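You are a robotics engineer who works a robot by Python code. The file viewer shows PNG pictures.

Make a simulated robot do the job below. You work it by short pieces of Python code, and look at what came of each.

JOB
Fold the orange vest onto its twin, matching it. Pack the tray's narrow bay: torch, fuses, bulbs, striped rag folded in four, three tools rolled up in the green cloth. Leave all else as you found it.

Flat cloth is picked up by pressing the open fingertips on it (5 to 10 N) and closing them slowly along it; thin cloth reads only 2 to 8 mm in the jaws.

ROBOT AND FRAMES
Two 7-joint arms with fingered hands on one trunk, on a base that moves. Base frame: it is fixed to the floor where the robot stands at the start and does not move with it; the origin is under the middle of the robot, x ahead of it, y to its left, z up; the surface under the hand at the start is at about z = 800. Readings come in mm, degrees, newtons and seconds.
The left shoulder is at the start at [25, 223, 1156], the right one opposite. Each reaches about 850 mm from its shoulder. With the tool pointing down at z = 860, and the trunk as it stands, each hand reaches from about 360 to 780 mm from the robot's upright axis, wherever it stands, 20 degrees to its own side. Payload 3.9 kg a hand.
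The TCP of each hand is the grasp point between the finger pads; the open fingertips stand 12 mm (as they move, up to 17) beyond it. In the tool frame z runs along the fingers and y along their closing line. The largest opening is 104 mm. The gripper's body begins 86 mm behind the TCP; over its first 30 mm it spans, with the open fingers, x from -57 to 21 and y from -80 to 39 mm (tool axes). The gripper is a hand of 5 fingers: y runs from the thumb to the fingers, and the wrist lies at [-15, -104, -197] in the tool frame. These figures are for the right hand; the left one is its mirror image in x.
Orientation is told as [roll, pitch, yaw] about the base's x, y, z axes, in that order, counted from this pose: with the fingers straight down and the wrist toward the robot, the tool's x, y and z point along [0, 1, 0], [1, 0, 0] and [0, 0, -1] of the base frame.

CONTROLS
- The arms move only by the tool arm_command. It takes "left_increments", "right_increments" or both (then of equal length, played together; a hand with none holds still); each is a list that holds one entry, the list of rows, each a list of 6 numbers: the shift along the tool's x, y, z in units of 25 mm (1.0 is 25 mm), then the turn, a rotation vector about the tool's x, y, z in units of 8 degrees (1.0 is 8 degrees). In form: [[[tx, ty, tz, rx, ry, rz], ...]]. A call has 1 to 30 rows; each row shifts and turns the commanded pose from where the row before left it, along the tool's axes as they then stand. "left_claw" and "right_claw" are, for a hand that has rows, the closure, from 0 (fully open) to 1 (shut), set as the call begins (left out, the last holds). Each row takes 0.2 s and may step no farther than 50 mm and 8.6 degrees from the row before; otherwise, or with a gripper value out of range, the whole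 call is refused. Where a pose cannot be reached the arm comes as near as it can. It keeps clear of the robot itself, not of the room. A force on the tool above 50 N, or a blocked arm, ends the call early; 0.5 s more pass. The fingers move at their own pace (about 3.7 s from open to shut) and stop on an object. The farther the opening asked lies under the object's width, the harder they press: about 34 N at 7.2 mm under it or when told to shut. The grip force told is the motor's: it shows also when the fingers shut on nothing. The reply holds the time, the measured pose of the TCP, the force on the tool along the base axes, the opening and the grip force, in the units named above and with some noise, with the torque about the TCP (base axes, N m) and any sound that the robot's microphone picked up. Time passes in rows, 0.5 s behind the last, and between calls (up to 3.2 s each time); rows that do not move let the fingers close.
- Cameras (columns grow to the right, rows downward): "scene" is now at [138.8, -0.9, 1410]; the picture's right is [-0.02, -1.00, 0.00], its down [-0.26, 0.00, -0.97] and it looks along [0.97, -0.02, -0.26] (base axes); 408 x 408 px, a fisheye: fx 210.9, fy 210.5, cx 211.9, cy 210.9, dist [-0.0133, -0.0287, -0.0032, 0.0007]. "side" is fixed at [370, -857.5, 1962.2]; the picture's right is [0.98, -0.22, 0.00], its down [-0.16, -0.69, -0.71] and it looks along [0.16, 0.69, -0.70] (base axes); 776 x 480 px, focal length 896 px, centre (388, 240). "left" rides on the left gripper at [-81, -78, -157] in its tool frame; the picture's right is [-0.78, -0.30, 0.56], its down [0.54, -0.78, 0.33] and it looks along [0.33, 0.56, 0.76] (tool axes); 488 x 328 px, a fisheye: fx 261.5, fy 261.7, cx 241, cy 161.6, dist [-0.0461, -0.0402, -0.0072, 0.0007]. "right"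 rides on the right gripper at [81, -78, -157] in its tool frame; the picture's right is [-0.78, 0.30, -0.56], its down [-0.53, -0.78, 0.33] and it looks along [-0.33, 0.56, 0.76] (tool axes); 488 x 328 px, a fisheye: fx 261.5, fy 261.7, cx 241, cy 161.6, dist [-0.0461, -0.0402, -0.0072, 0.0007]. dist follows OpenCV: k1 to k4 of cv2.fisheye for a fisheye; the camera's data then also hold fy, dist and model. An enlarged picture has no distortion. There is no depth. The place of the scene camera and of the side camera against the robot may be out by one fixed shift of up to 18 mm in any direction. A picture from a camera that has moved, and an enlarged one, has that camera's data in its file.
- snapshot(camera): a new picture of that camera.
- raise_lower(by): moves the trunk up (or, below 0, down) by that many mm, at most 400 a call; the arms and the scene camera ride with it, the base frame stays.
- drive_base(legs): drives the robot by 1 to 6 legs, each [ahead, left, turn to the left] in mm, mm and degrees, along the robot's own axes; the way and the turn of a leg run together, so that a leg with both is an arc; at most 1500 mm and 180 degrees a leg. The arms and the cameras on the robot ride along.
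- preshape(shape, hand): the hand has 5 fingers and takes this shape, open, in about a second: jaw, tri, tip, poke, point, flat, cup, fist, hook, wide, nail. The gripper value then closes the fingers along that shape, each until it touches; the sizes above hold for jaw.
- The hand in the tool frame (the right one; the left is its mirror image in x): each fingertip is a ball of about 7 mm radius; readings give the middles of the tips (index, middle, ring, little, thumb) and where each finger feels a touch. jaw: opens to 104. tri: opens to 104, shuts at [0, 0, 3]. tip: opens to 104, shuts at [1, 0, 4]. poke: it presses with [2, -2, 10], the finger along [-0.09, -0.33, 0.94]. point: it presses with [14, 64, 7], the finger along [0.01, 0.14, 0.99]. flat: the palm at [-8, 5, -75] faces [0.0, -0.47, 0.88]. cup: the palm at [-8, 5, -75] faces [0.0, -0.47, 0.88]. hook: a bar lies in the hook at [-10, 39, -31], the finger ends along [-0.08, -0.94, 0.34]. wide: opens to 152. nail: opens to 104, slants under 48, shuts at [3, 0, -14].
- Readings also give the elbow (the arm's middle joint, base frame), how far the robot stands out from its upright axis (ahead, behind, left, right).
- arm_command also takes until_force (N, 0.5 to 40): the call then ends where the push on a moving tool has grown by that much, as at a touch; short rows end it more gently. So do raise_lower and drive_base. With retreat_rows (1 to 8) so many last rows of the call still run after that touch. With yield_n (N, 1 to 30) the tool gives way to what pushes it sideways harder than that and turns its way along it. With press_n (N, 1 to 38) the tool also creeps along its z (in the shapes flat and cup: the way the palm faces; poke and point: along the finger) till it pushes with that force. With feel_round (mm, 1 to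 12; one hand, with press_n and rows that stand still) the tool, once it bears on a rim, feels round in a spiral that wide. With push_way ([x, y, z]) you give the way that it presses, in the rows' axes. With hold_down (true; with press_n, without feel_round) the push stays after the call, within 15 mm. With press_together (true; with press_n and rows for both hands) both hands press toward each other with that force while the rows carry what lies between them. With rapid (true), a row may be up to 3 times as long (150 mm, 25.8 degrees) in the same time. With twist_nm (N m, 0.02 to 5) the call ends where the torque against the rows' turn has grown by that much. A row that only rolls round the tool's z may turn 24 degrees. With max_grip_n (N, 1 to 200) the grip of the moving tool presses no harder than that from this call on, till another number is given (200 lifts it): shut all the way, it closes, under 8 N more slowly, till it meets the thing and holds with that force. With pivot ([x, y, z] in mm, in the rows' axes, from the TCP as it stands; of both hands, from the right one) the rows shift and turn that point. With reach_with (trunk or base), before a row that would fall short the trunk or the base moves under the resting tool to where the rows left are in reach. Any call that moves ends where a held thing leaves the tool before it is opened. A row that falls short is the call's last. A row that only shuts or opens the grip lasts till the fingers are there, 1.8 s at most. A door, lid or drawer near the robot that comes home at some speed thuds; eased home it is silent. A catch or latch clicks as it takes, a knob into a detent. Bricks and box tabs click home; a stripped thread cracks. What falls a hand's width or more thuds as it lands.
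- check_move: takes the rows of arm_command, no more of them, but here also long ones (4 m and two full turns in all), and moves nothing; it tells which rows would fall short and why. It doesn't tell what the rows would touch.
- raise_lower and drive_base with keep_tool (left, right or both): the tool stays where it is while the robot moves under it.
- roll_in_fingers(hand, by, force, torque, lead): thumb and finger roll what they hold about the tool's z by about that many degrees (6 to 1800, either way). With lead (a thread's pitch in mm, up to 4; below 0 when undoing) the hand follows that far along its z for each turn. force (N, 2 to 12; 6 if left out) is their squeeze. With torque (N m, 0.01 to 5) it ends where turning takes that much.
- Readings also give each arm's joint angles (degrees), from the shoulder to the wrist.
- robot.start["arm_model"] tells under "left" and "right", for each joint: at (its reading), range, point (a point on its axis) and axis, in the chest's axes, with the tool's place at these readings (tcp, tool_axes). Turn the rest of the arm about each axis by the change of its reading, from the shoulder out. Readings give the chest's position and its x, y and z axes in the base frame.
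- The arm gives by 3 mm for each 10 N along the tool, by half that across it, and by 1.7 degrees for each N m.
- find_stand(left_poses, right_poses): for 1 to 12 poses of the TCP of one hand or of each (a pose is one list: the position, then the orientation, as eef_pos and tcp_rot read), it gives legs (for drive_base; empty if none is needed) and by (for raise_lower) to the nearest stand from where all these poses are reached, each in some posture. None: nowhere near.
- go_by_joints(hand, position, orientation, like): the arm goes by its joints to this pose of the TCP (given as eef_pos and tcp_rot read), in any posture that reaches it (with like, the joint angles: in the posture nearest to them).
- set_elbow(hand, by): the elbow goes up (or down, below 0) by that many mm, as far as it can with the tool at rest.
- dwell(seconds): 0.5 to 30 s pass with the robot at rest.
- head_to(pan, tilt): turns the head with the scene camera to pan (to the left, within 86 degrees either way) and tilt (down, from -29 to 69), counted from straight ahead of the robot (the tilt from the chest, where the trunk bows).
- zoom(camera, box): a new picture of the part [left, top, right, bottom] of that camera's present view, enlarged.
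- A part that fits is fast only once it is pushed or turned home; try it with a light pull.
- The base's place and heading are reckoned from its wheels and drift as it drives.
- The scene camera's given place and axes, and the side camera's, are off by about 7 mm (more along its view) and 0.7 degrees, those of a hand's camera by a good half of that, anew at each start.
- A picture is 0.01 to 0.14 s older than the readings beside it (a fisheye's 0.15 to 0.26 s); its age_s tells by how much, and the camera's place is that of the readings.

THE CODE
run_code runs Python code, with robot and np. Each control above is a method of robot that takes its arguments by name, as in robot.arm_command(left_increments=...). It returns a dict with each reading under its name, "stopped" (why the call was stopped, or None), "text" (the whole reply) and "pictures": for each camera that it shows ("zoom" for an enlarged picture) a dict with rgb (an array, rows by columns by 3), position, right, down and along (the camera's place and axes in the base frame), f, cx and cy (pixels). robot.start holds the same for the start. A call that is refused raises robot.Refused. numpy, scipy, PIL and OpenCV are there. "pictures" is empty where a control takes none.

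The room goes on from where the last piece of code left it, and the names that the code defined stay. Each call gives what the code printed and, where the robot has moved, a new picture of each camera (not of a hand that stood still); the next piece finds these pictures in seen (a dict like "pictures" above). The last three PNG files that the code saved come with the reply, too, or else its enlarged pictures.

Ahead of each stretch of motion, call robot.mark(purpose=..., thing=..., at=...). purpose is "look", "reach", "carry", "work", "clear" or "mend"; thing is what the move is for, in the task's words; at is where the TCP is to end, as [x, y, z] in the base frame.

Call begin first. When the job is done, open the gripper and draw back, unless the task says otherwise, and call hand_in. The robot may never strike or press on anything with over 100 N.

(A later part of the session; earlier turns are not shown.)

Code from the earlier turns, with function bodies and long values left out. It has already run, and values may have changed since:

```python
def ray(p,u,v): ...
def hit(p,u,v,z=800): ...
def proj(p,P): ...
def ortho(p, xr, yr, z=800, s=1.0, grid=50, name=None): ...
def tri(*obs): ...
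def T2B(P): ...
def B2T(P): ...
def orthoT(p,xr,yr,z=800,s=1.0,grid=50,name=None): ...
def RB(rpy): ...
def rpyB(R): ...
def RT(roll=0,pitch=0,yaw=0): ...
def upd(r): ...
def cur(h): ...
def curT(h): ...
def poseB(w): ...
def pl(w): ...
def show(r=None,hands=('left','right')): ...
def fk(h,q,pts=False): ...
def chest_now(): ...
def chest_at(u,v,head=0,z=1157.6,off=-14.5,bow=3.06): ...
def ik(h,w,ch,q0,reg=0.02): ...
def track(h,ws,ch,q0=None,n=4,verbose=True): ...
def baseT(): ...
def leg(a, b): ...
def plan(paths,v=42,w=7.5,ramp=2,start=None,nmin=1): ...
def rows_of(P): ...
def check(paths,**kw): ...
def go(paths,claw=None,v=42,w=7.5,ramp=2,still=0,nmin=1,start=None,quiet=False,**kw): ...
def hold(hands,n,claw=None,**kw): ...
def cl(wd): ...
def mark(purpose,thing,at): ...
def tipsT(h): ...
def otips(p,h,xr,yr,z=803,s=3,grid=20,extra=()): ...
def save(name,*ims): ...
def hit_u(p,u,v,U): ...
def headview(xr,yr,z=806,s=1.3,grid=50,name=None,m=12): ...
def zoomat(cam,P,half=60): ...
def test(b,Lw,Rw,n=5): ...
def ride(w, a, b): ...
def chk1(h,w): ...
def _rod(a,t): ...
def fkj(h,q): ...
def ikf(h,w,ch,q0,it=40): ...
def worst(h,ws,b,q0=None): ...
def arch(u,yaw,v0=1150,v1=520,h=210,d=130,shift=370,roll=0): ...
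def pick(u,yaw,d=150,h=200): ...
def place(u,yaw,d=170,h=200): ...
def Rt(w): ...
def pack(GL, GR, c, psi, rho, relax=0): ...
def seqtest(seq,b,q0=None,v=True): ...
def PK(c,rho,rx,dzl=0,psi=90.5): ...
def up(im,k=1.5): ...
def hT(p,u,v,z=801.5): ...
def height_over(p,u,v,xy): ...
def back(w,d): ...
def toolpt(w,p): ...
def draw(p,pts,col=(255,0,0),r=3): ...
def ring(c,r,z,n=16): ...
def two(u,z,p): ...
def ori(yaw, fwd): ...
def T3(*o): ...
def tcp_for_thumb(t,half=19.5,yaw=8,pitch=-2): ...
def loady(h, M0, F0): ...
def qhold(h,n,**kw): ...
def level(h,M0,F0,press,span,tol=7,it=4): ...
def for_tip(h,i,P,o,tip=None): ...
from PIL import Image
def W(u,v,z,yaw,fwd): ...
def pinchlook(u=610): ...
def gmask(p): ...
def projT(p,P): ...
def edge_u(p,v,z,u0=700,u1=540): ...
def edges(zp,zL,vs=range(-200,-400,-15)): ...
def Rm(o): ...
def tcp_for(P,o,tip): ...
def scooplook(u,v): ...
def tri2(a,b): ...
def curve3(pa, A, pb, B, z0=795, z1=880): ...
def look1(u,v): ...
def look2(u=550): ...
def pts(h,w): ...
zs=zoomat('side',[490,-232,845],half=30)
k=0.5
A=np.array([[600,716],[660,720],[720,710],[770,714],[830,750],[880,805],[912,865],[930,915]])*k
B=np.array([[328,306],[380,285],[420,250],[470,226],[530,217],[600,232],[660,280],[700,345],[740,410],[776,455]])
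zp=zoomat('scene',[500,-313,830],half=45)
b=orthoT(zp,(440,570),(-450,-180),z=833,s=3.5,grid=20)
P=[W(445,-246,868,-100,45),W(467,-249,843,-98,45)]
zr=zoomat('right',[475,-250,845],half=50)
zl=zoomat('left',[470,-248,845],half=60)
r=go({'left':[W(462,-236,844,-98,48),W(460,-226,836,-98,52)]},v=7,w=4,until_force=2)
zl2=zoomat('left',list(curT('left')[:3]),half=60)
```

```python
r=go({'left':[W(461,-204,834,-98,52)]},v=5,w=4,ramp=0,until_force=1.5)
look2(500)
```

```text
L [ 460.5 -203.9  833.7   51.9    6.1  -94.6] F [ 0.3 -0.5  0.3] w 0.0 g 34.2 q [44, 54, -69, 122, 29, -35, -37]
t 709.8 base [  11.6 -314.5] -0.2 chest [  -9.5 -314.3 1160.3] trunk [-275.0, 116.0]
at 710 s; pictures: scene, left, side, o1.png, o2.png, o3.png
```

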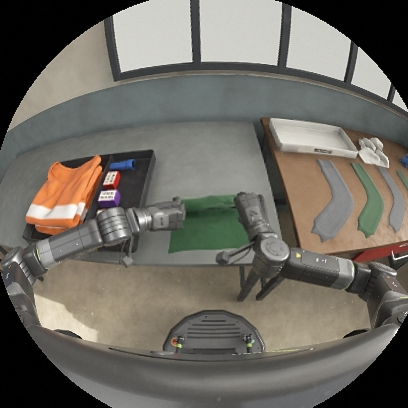

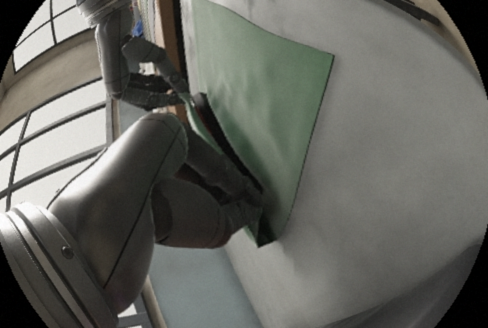

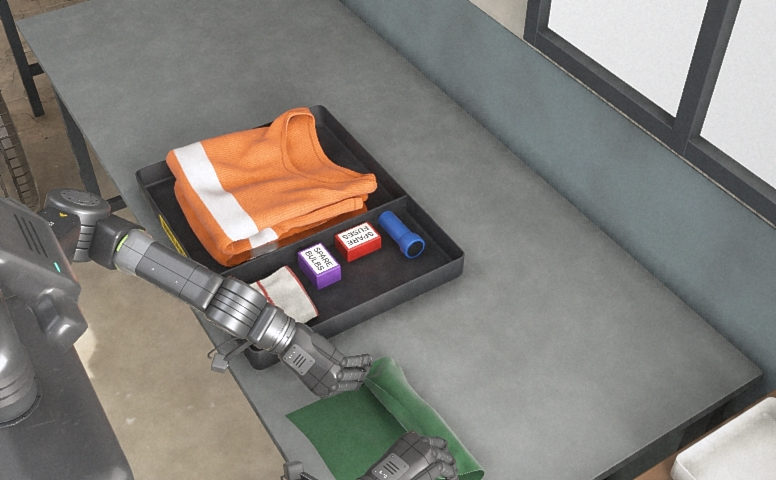

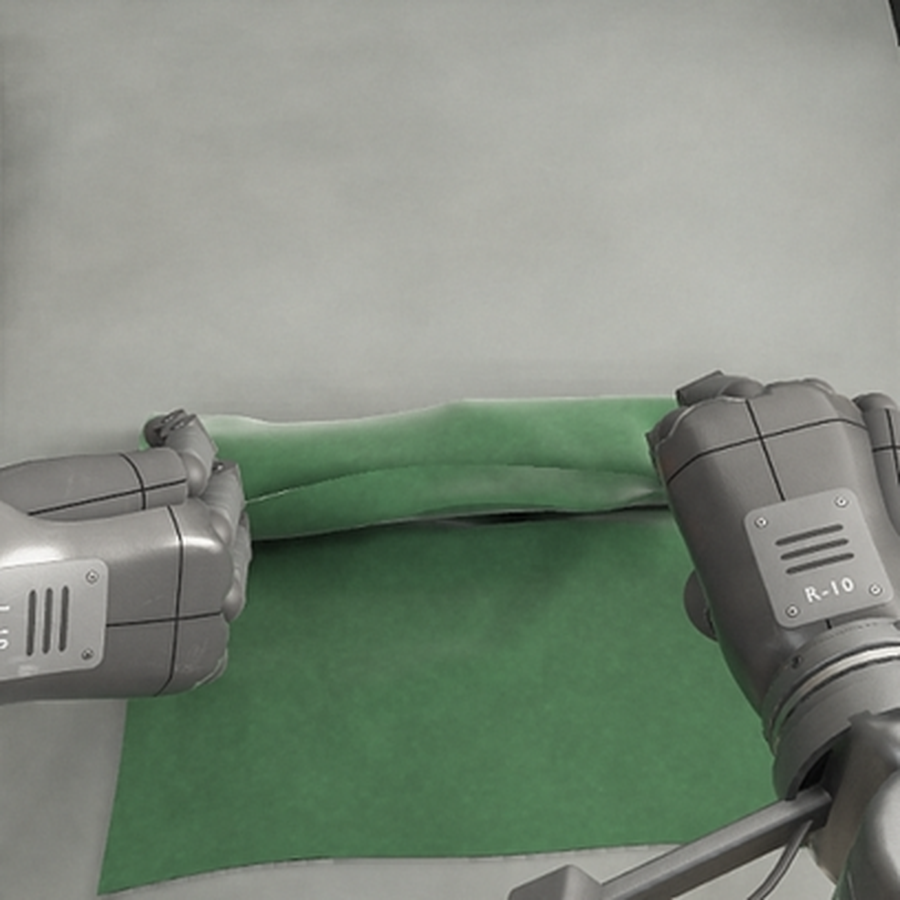

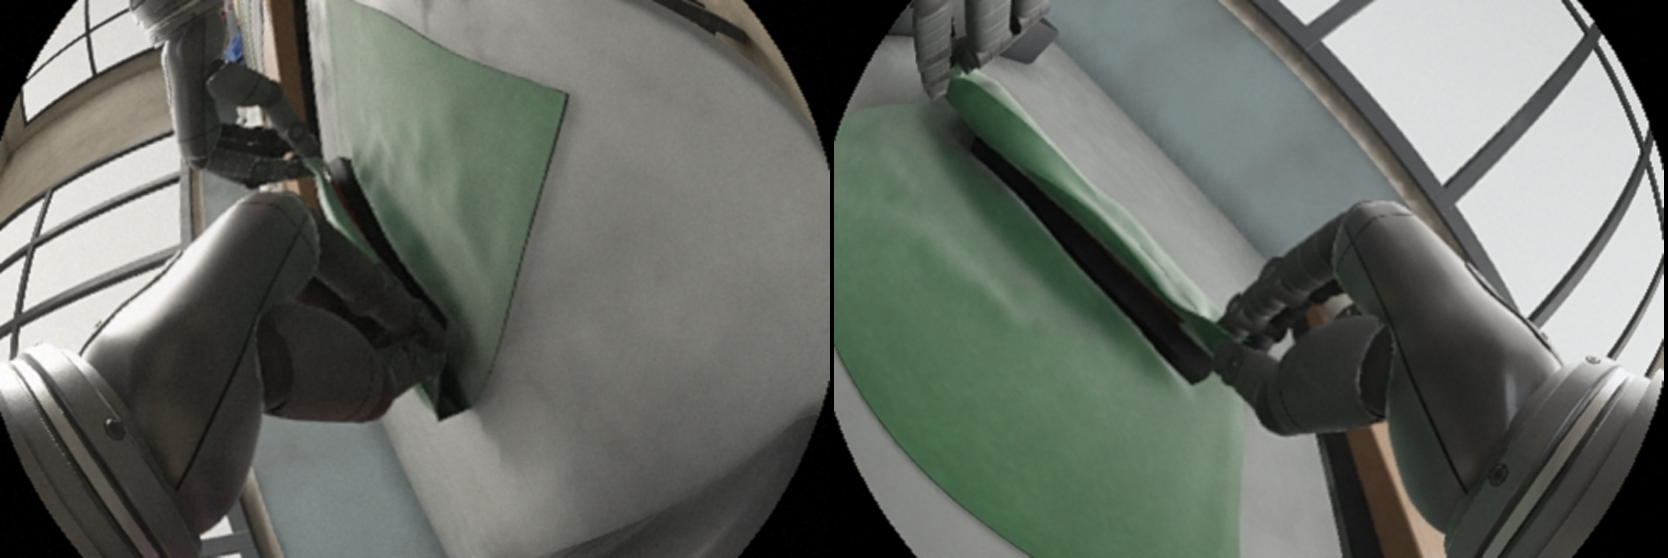

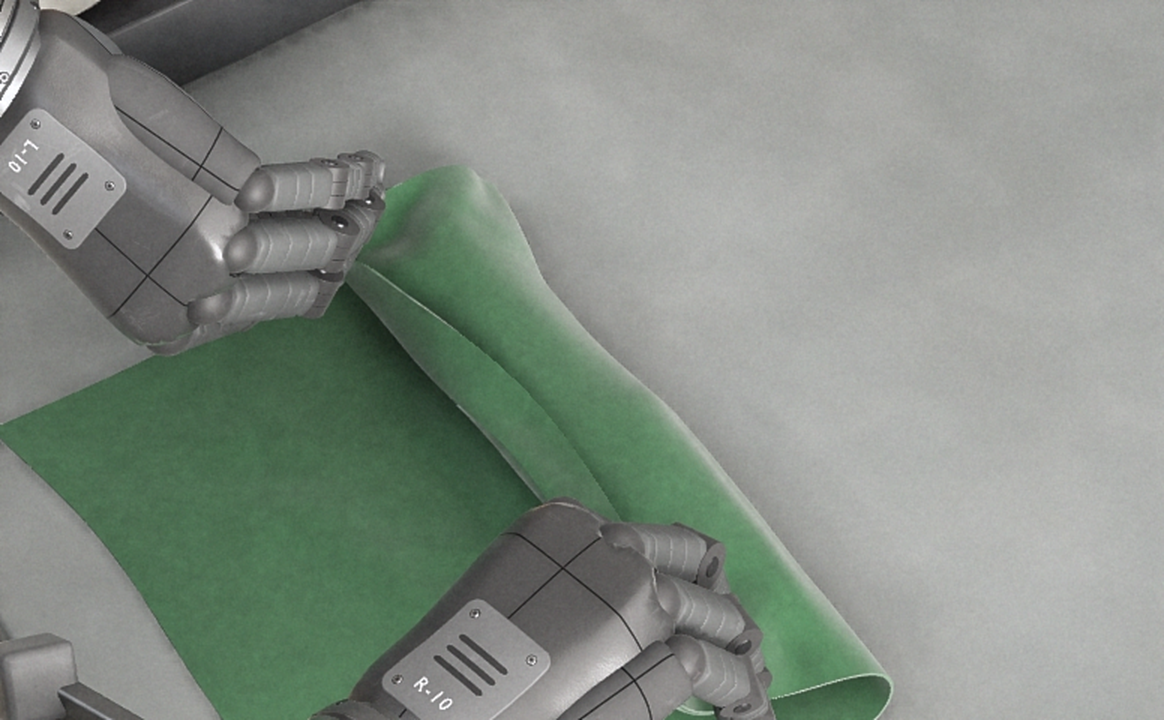

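```python
mark('work','green cloth',[470,-402,824])
P={'left':[W(455,-199,828,-98,50),W(456,-198,822,-98,46)],'right':[W(471,-402,831,14,40),W(470,-402,824,14,36)]}
print(pts('left',P['left'][1]),pts('right',P['right'][1]))
r=go(P,v=4,w=4,ramp=0,until_force=2)
look2(495)
```

```text
{'cam': [295, -109, 881], 'wrist': [335, -97, 980], 'thumb': [415, -139, 873], 'knuck': [395, -236, 859], 'little': [444, -240, 896]} {'cam': [301, -342, 895], 'wrist': [276, -442, 926], 'thumb': [385, -417, 842], 'knuck': [458, -383, 902], 'little': [472, -442, 900]}
STOPPED: stopped in row 5 (right hand): the force on the tool changed by as much as was asked; the commanded pose now lies on the row's line, as far along as the tool got
L [ 455.2 -199.8  828.8   49.8    6.2  -95.2] F [ 0.4 -1.3  0.2] w 0.0 g 34.4 q [45, 54, -70, 122, 32, -35, -38]
R [ 471.2 -401.4  832.   -11.1  -38.    17.8] F [-0.1  0.9  0.4] w 0.0 g 34.0 q [33, 38, -72, 120, -33, -65, 72]
t 711.3 base [  11.6 -314.5] -0.1 chest [  -9.7 -314.3 1160.3] trunk [-275.0, 116.0]
at 711 s; pictures: scene, right, left, side, o1.png, o2.png, o3.png
```

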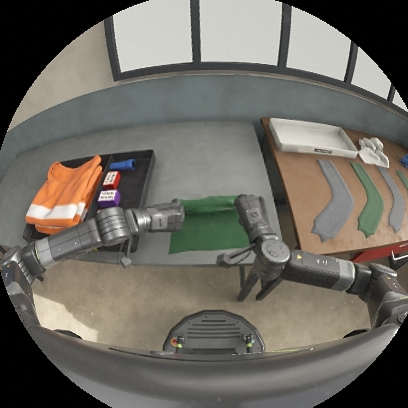

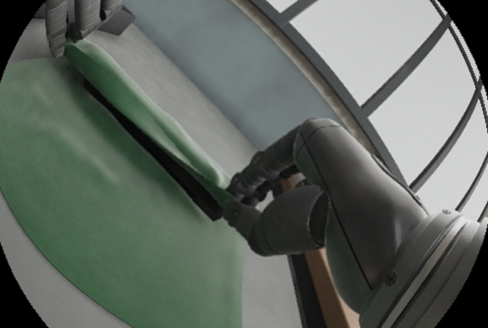

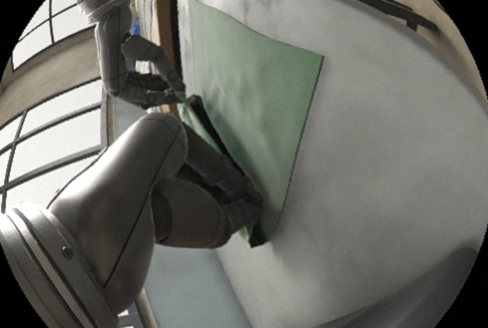

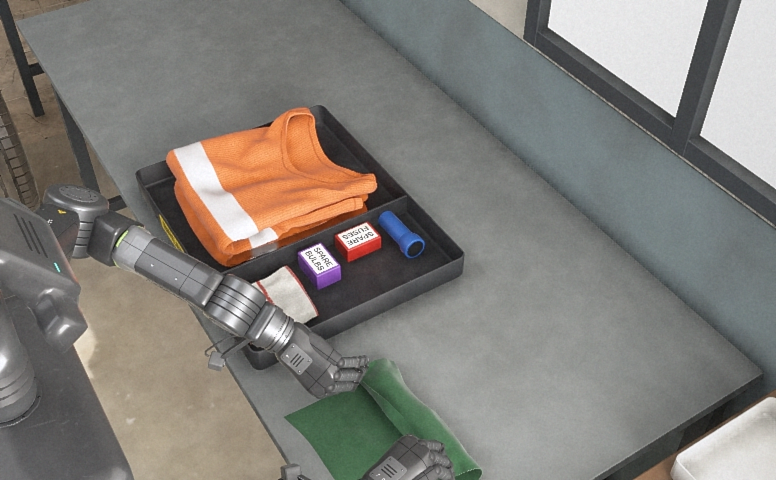

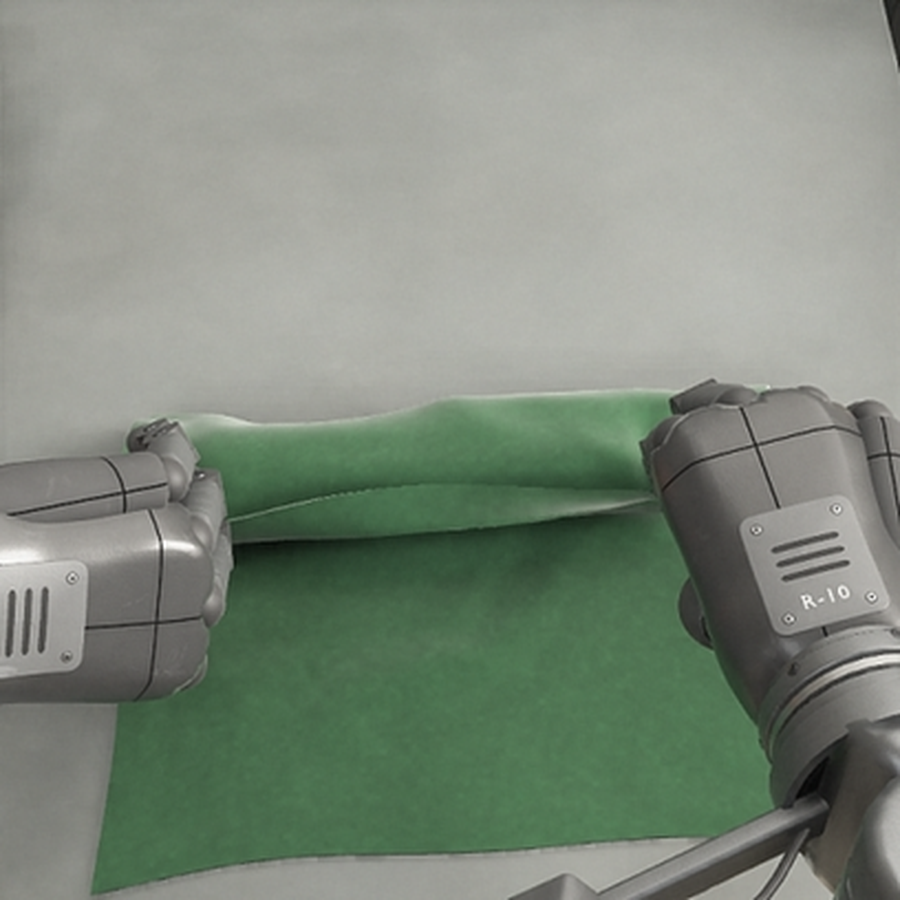

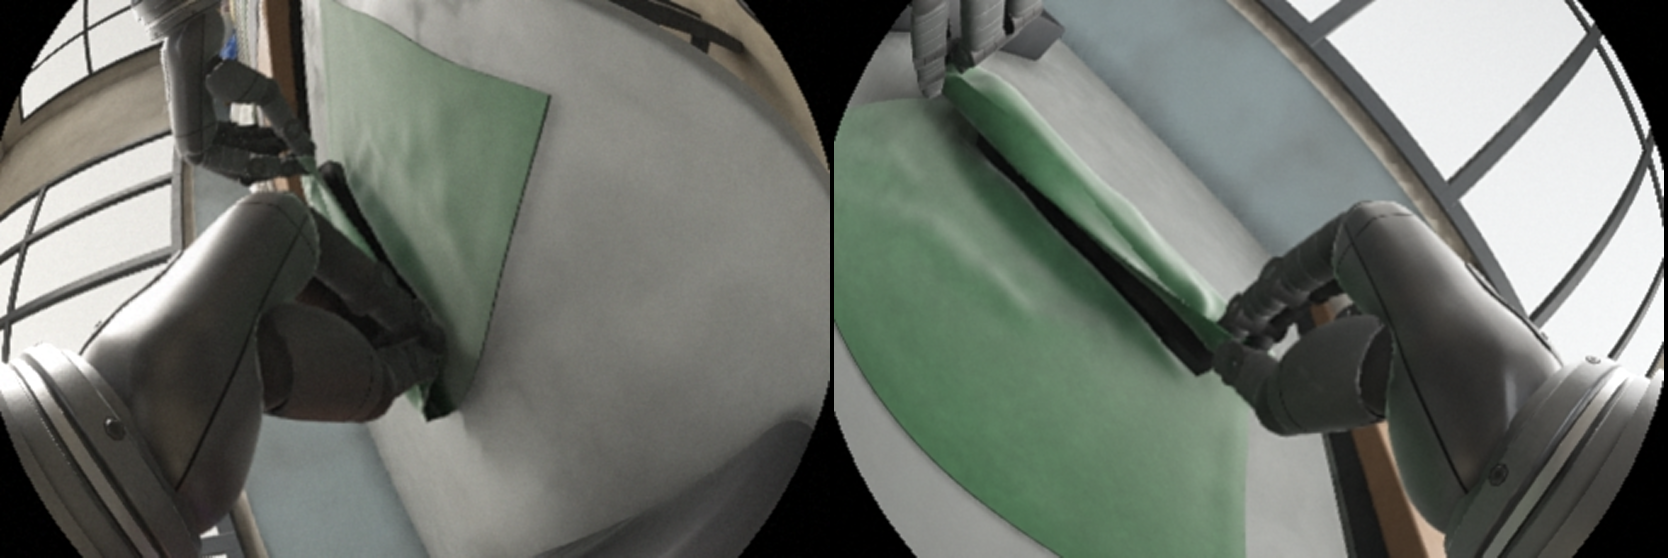

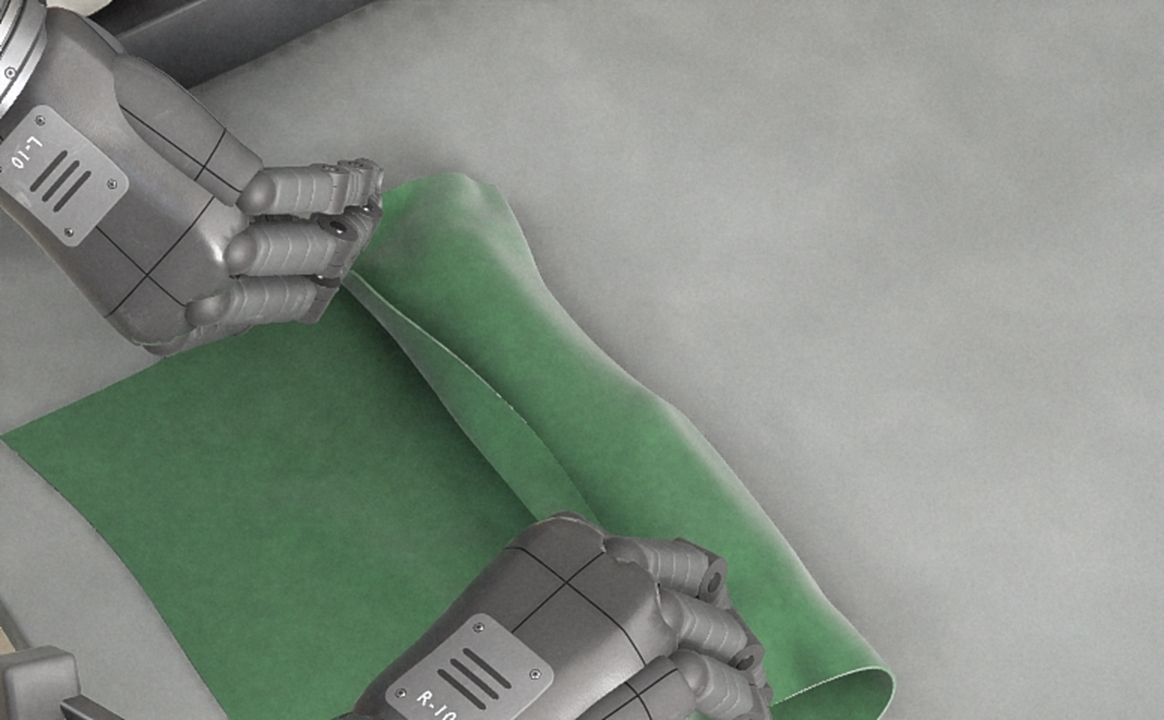

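```python
P={'left':[W(459,-206,821,-98,46)],'right':[W(472,-401,824,14,35)]}
r=go(P,v=4,w=4,ramp=0,until_force=2.5,quiet=True)
mark('clear','green cloth',[400,-400,860])
r=hold(['left','right'],3,claw={'left':cl(24),'right':cl(24)})
P={'left':[W(440,-206,838,-96,45),W(415,-205,868,-70,25)],'right':[W(452,-402,840,14,34),W(415,-402,866,13,18)]}
r=check(P,v=14); print(r['text'][:40])
r=go(P,v=16,w=7)
look2(490)
```

```text
L [ 458.3 -203.6  822.5   46.6    5.9  -95.6] F [-0.  -0.4 -0.1] w 24.2 g 0.1 q [47, 53, -72, 120, 38, -36, -40]
R [ 471.6 -401.4  826.5   -9.7  -34.4   17. ] F [-0.2 -0.5  0. ] w 25.1 g 0.1 q [34, 38, -71, 120, -28, -66, 70]
t 714.0 base [  11.6 -314.5] -0.1 chest [  -9.5 -314.3 1160.3] trunk [-275.0, 116.0]
9 rows; every row is in reach
left fingertips at the last pose, as now bent (base frame): [[467.0, -81.0, 865.0], [479.0, -71.0, 872.0], [489.0, -63.0, 882.0], [497.0, -56.0, 899.0], [448.0, -47.0, 863.0]]
right fingertips at the last pose, as now bent (base frame): [[535.0, -235.0, 867.0], [543.0, -249.0, 869.0], [552.0, -263.0, 873.0], [557.0, -277.0, 886.0], [506.0, -260.0, 856.0]]
every row is in reach
left fingertips at
L [ 414.8 -205.4  867.8   23.5   -8.3  -71.8] F [0.5 0.  0.2] w 24.2 g 0.0 q [43, 55, -59, 130, 43, -50, -7]
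R [ 415.4 -402.2  865.    -4.4  -17.6   13.9] F [ 0.2 -0.5  0.2] w 24.8 g 0.0 q [39, 38, -65, 134, 1, -84, 60]
t 716.8 base [  11.6 -314.5] -0.1 chest [  -9.5 -314.2 1160. ] trunk [-275.0, 116.0]
at 719 s; pictures: scene, right, left, side, o1.png, o2.png, o3.png
```

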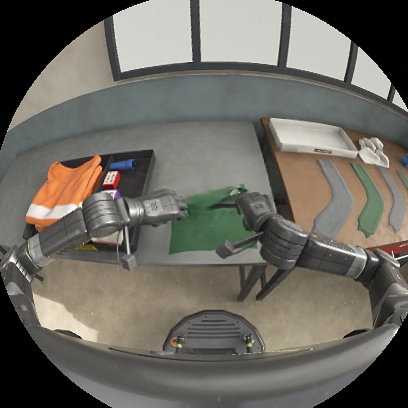

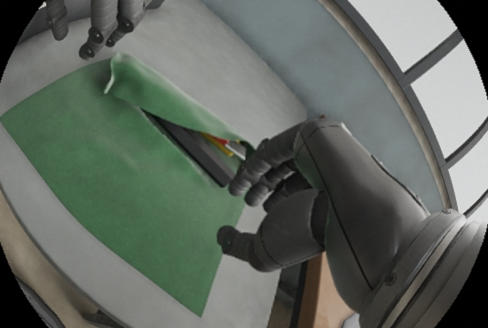

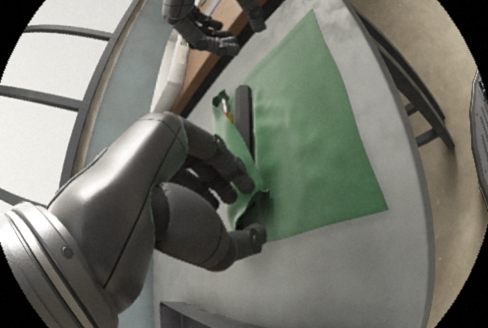

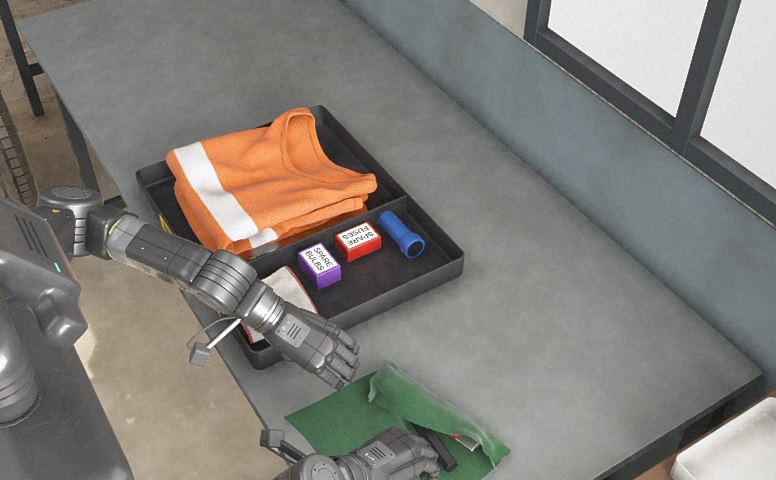

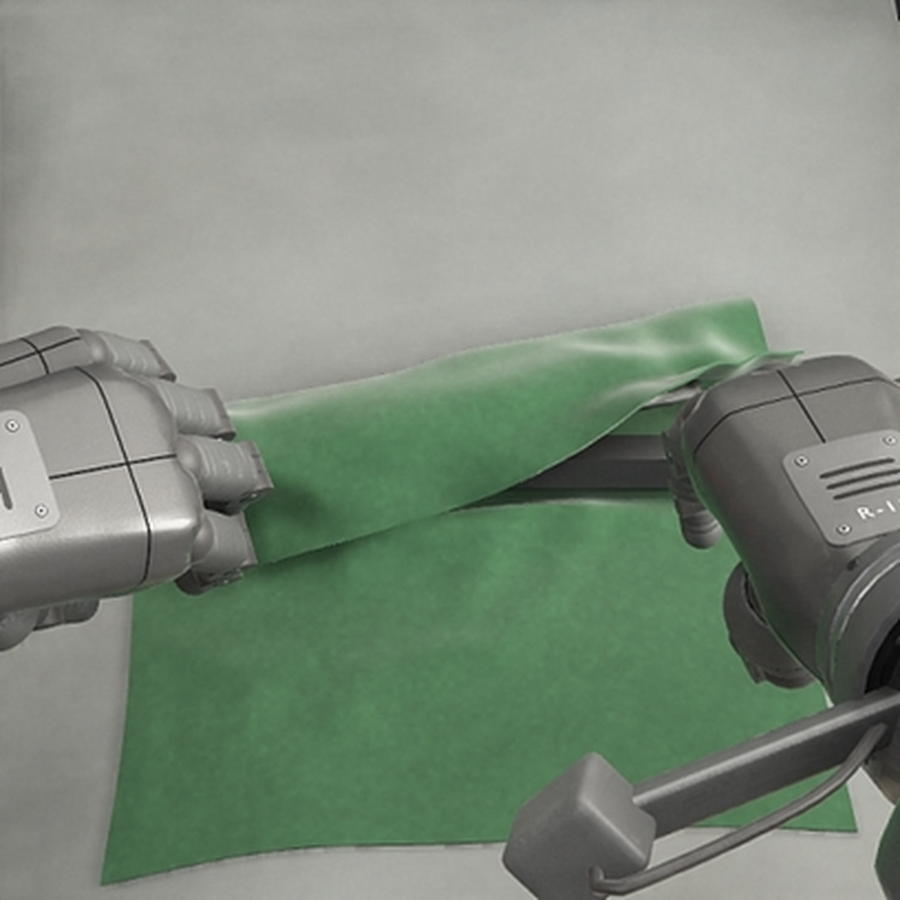

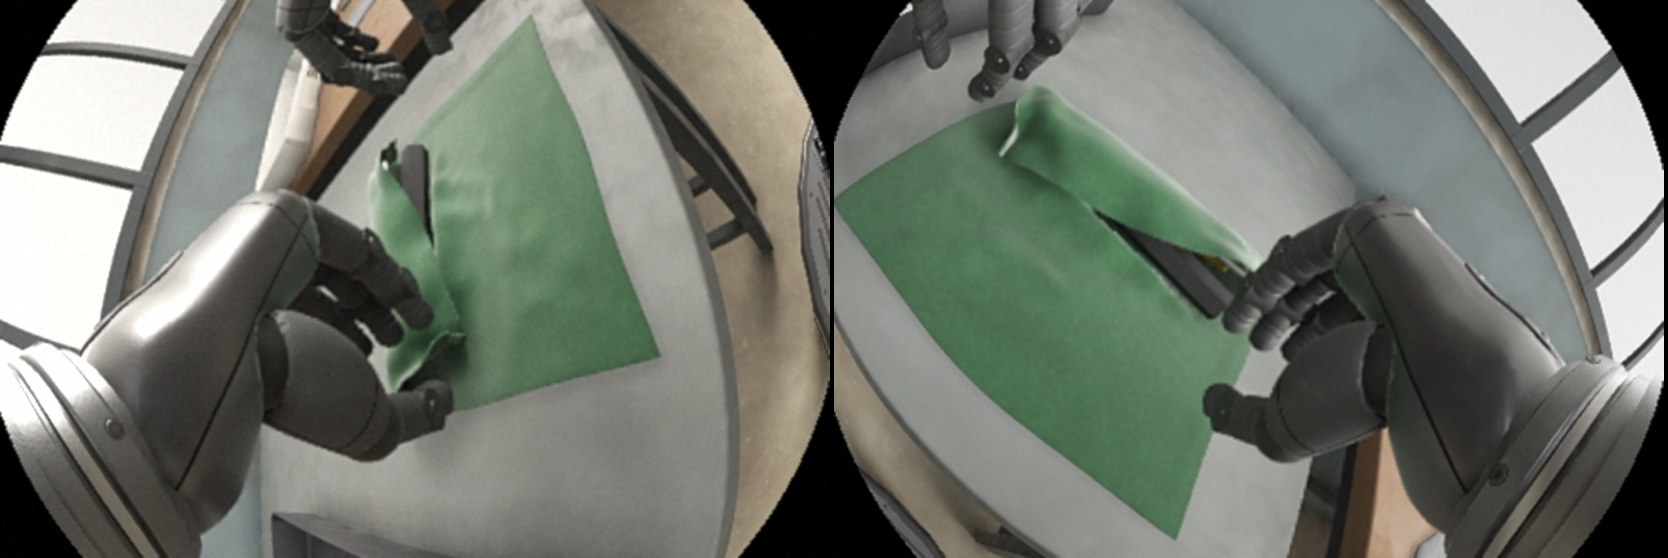

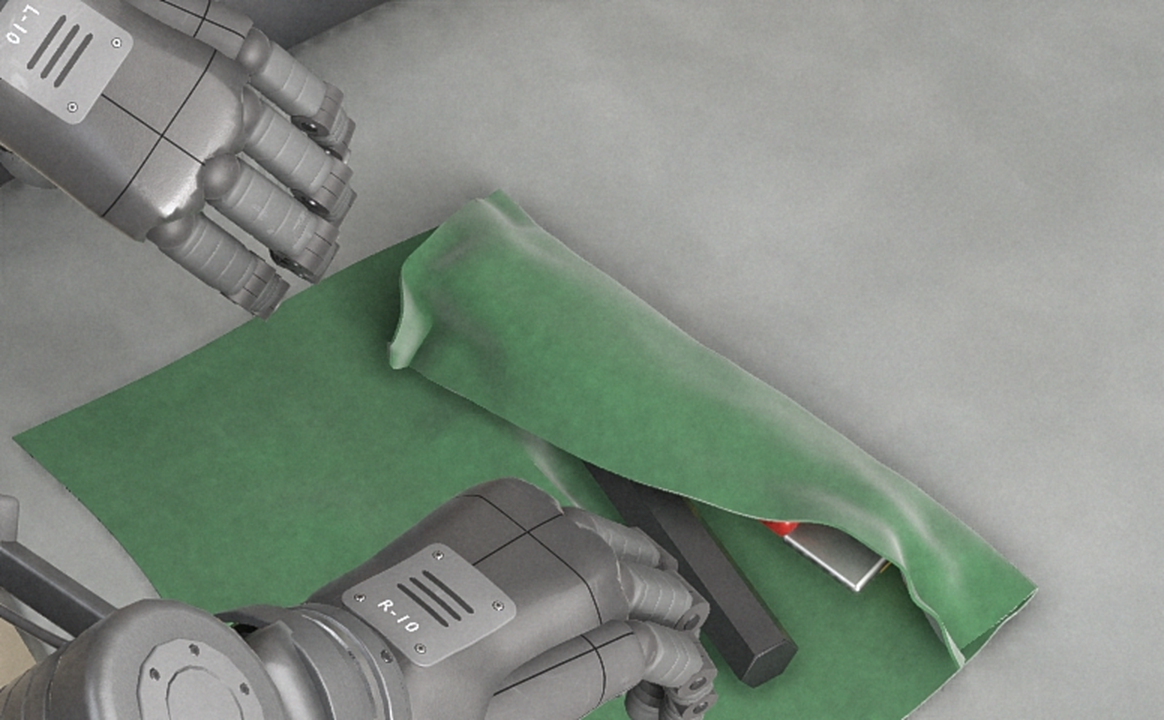

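```python
zr=zoomat('right',[530,-385,820],half=55)
zl=zoomat('left',[530,-385,820],half=40)
zs=zoomat('side',[535,-390,820],half=36)
save('o1.png',up(zr['rgb'],1.6),up(zl['rgb'],1.6))
Image.fromarray(zs['rgb']).resize((1164,720),Image.LANCZOS).save('o2.png')
zp=zoomat('scene',[510,-313,820],half=52)
b=orthoT(zp,(420,620),(-460,-170),z=820,s=3.5,grid=20)
save('o3.png',b)
```

```text
at 725 s; pictures: o1.png, o2.png, o3.png
```

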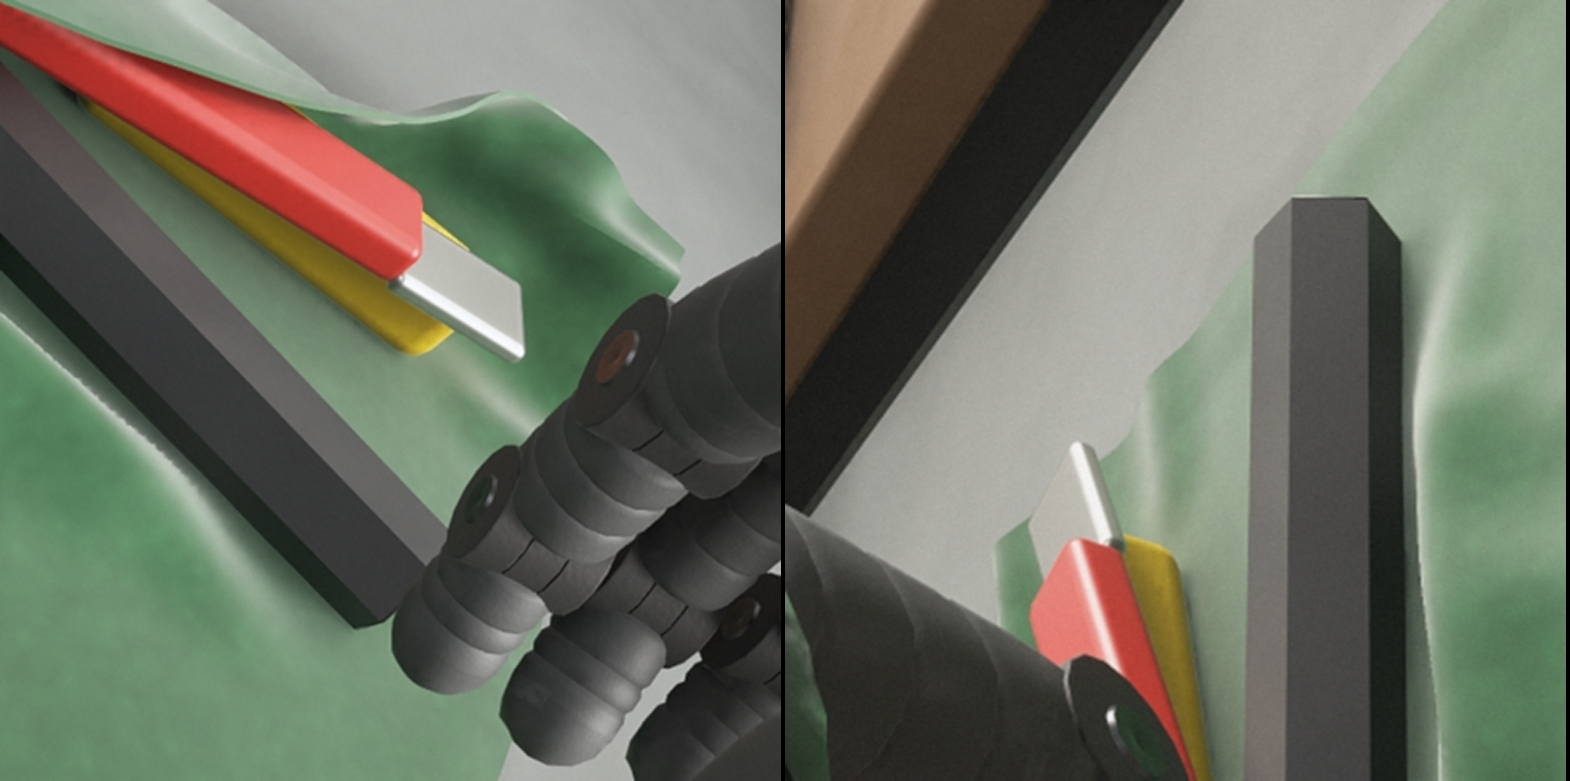

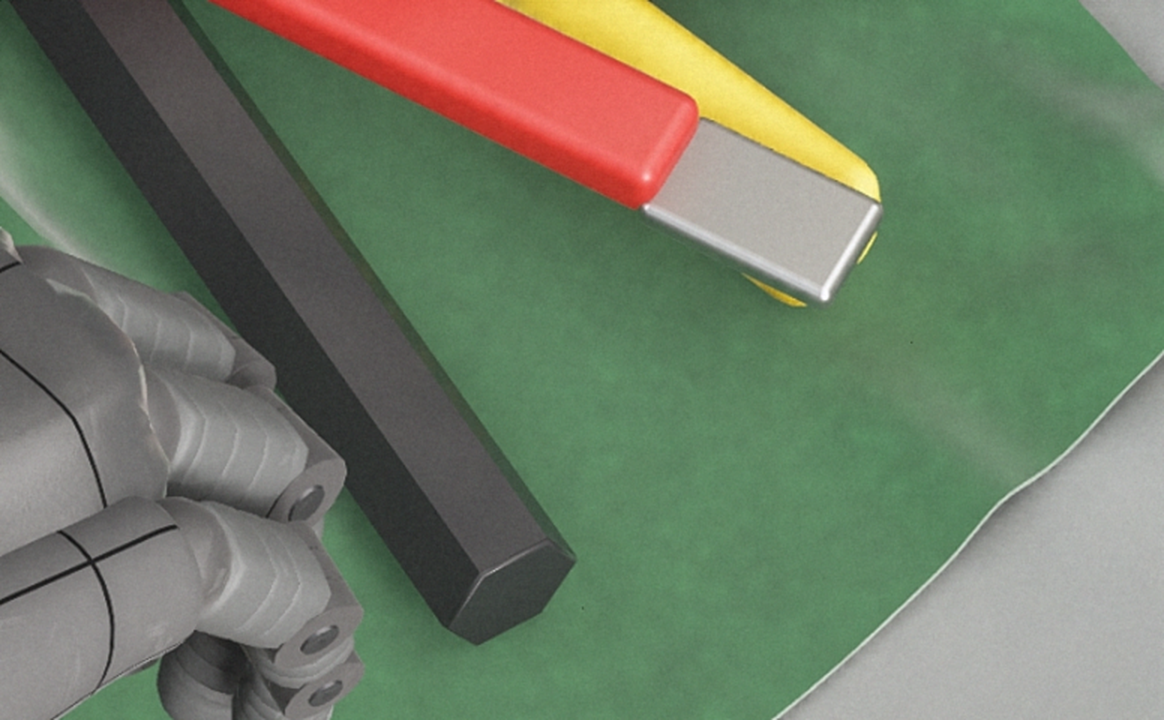

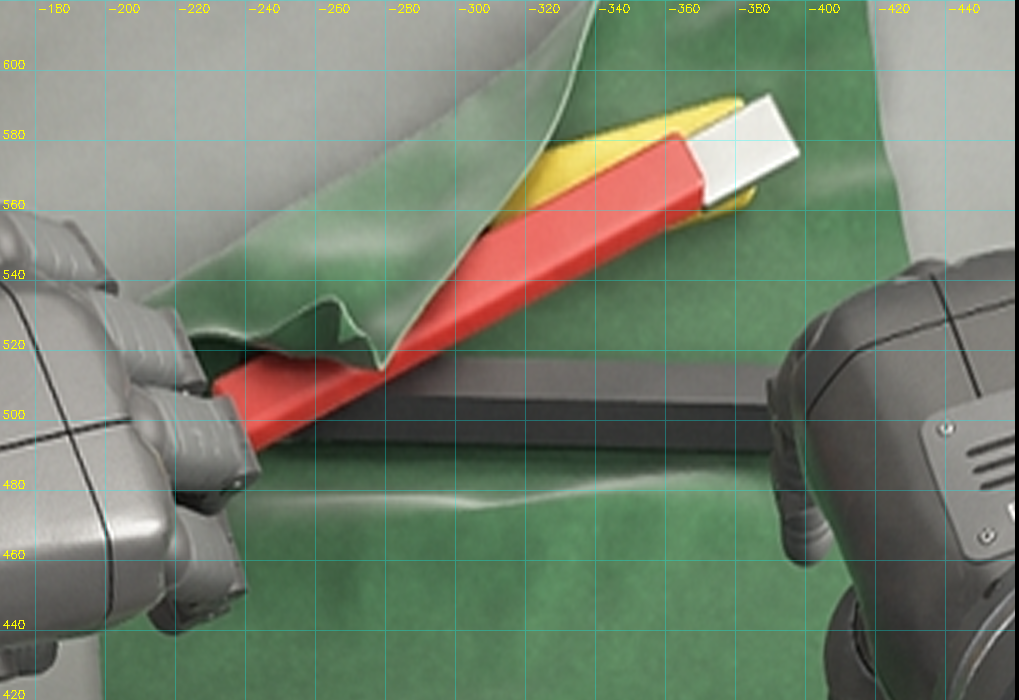

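```python
look2(520)
zp=zoomat('scene',[520,-313,820],half=60)
b=orthoT(zp,(420,680),(-470,-160),z=806,s=3,grid=20)
save('o2.png',b)
```

```text
at 725 s; pictures: o1.png, o3.png, o2.png
```

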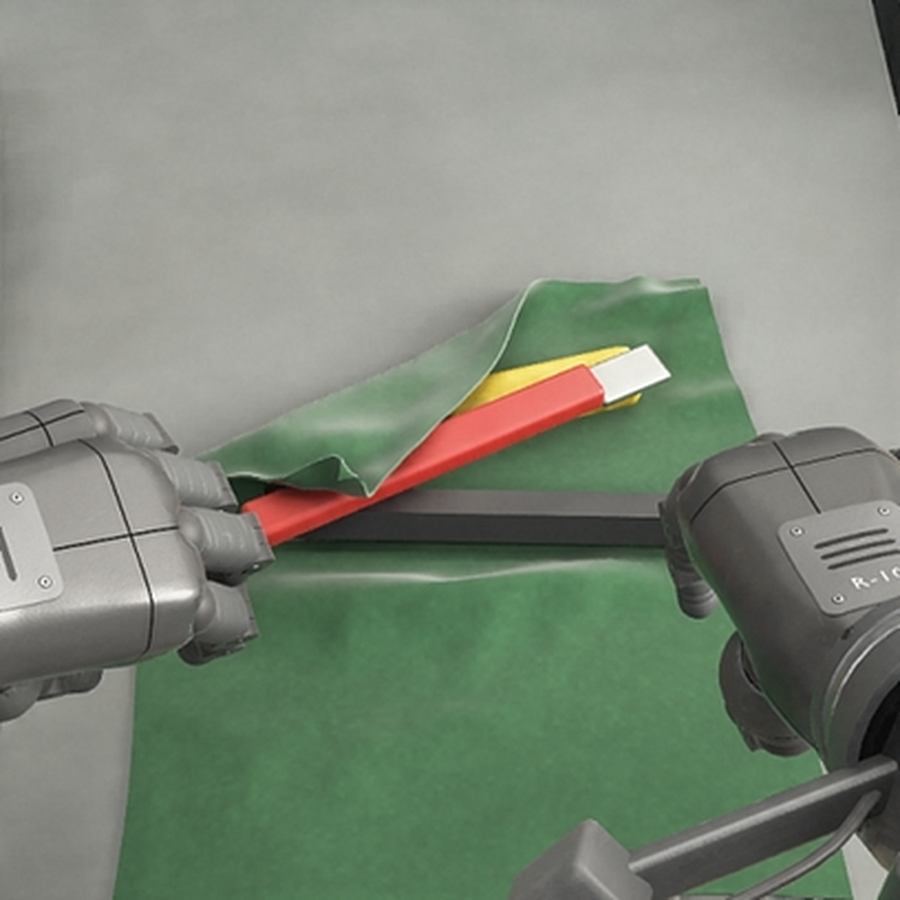

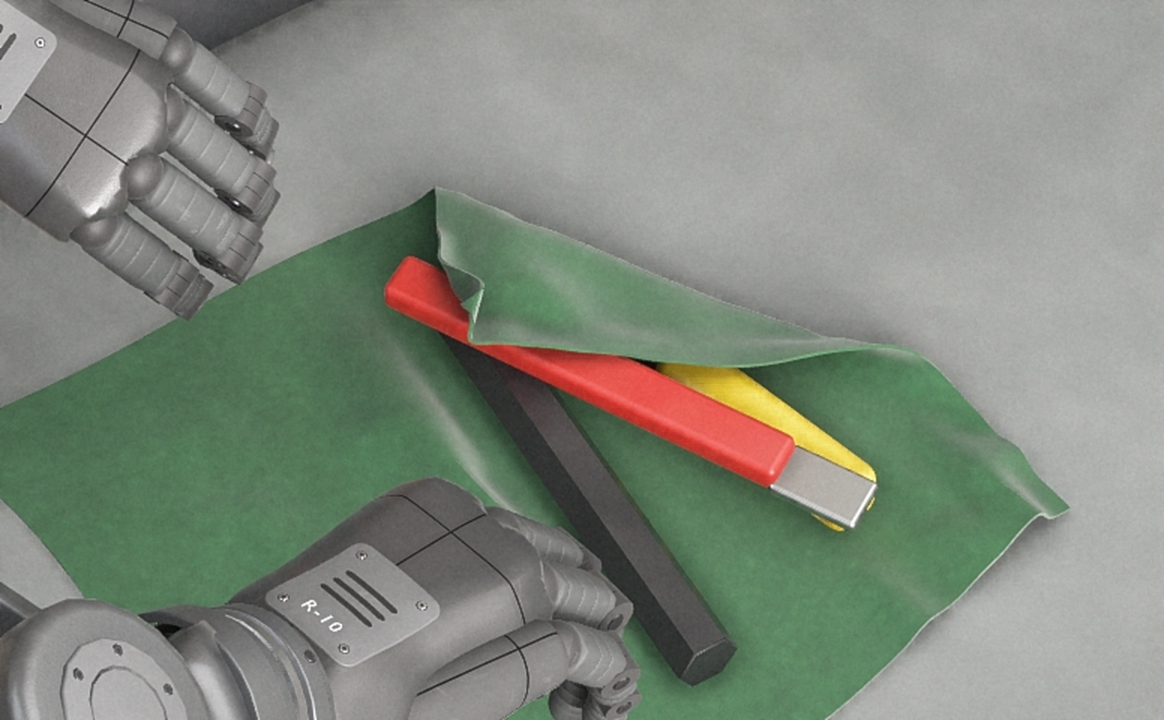

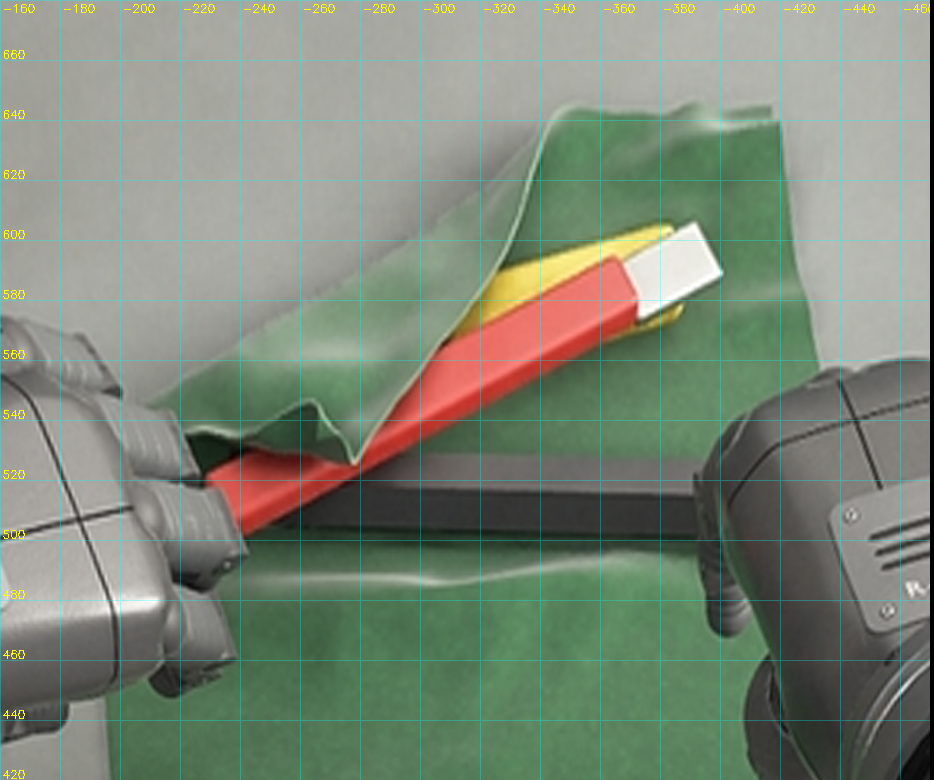

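```python
zp=zoomat('scene',[520,-313,820],half=52)
zr=zoomat('right',[530,-320,825],half=110)
zl=zoomat('left',[520,-290,825],half=110)
a=orthoT(zp,(470,610),(-430,-200),z=832,s=4,grid=20)
b=orthoT(zr,(470,610),(-430,-200),z=832,s=4,grid=20)
save('o1.png',np.vstack([a,b]))
Image.fromarray(zl['rgb']).resize((900,900),Image.LANCZOS).save('o2.png')
Image.fromarray(zr['rgb']).resize((900,900),Image.LANCZOS).save('o3.png')
```

```text
at 725 s; pictures: o1.png, o2.png, o3.png
```

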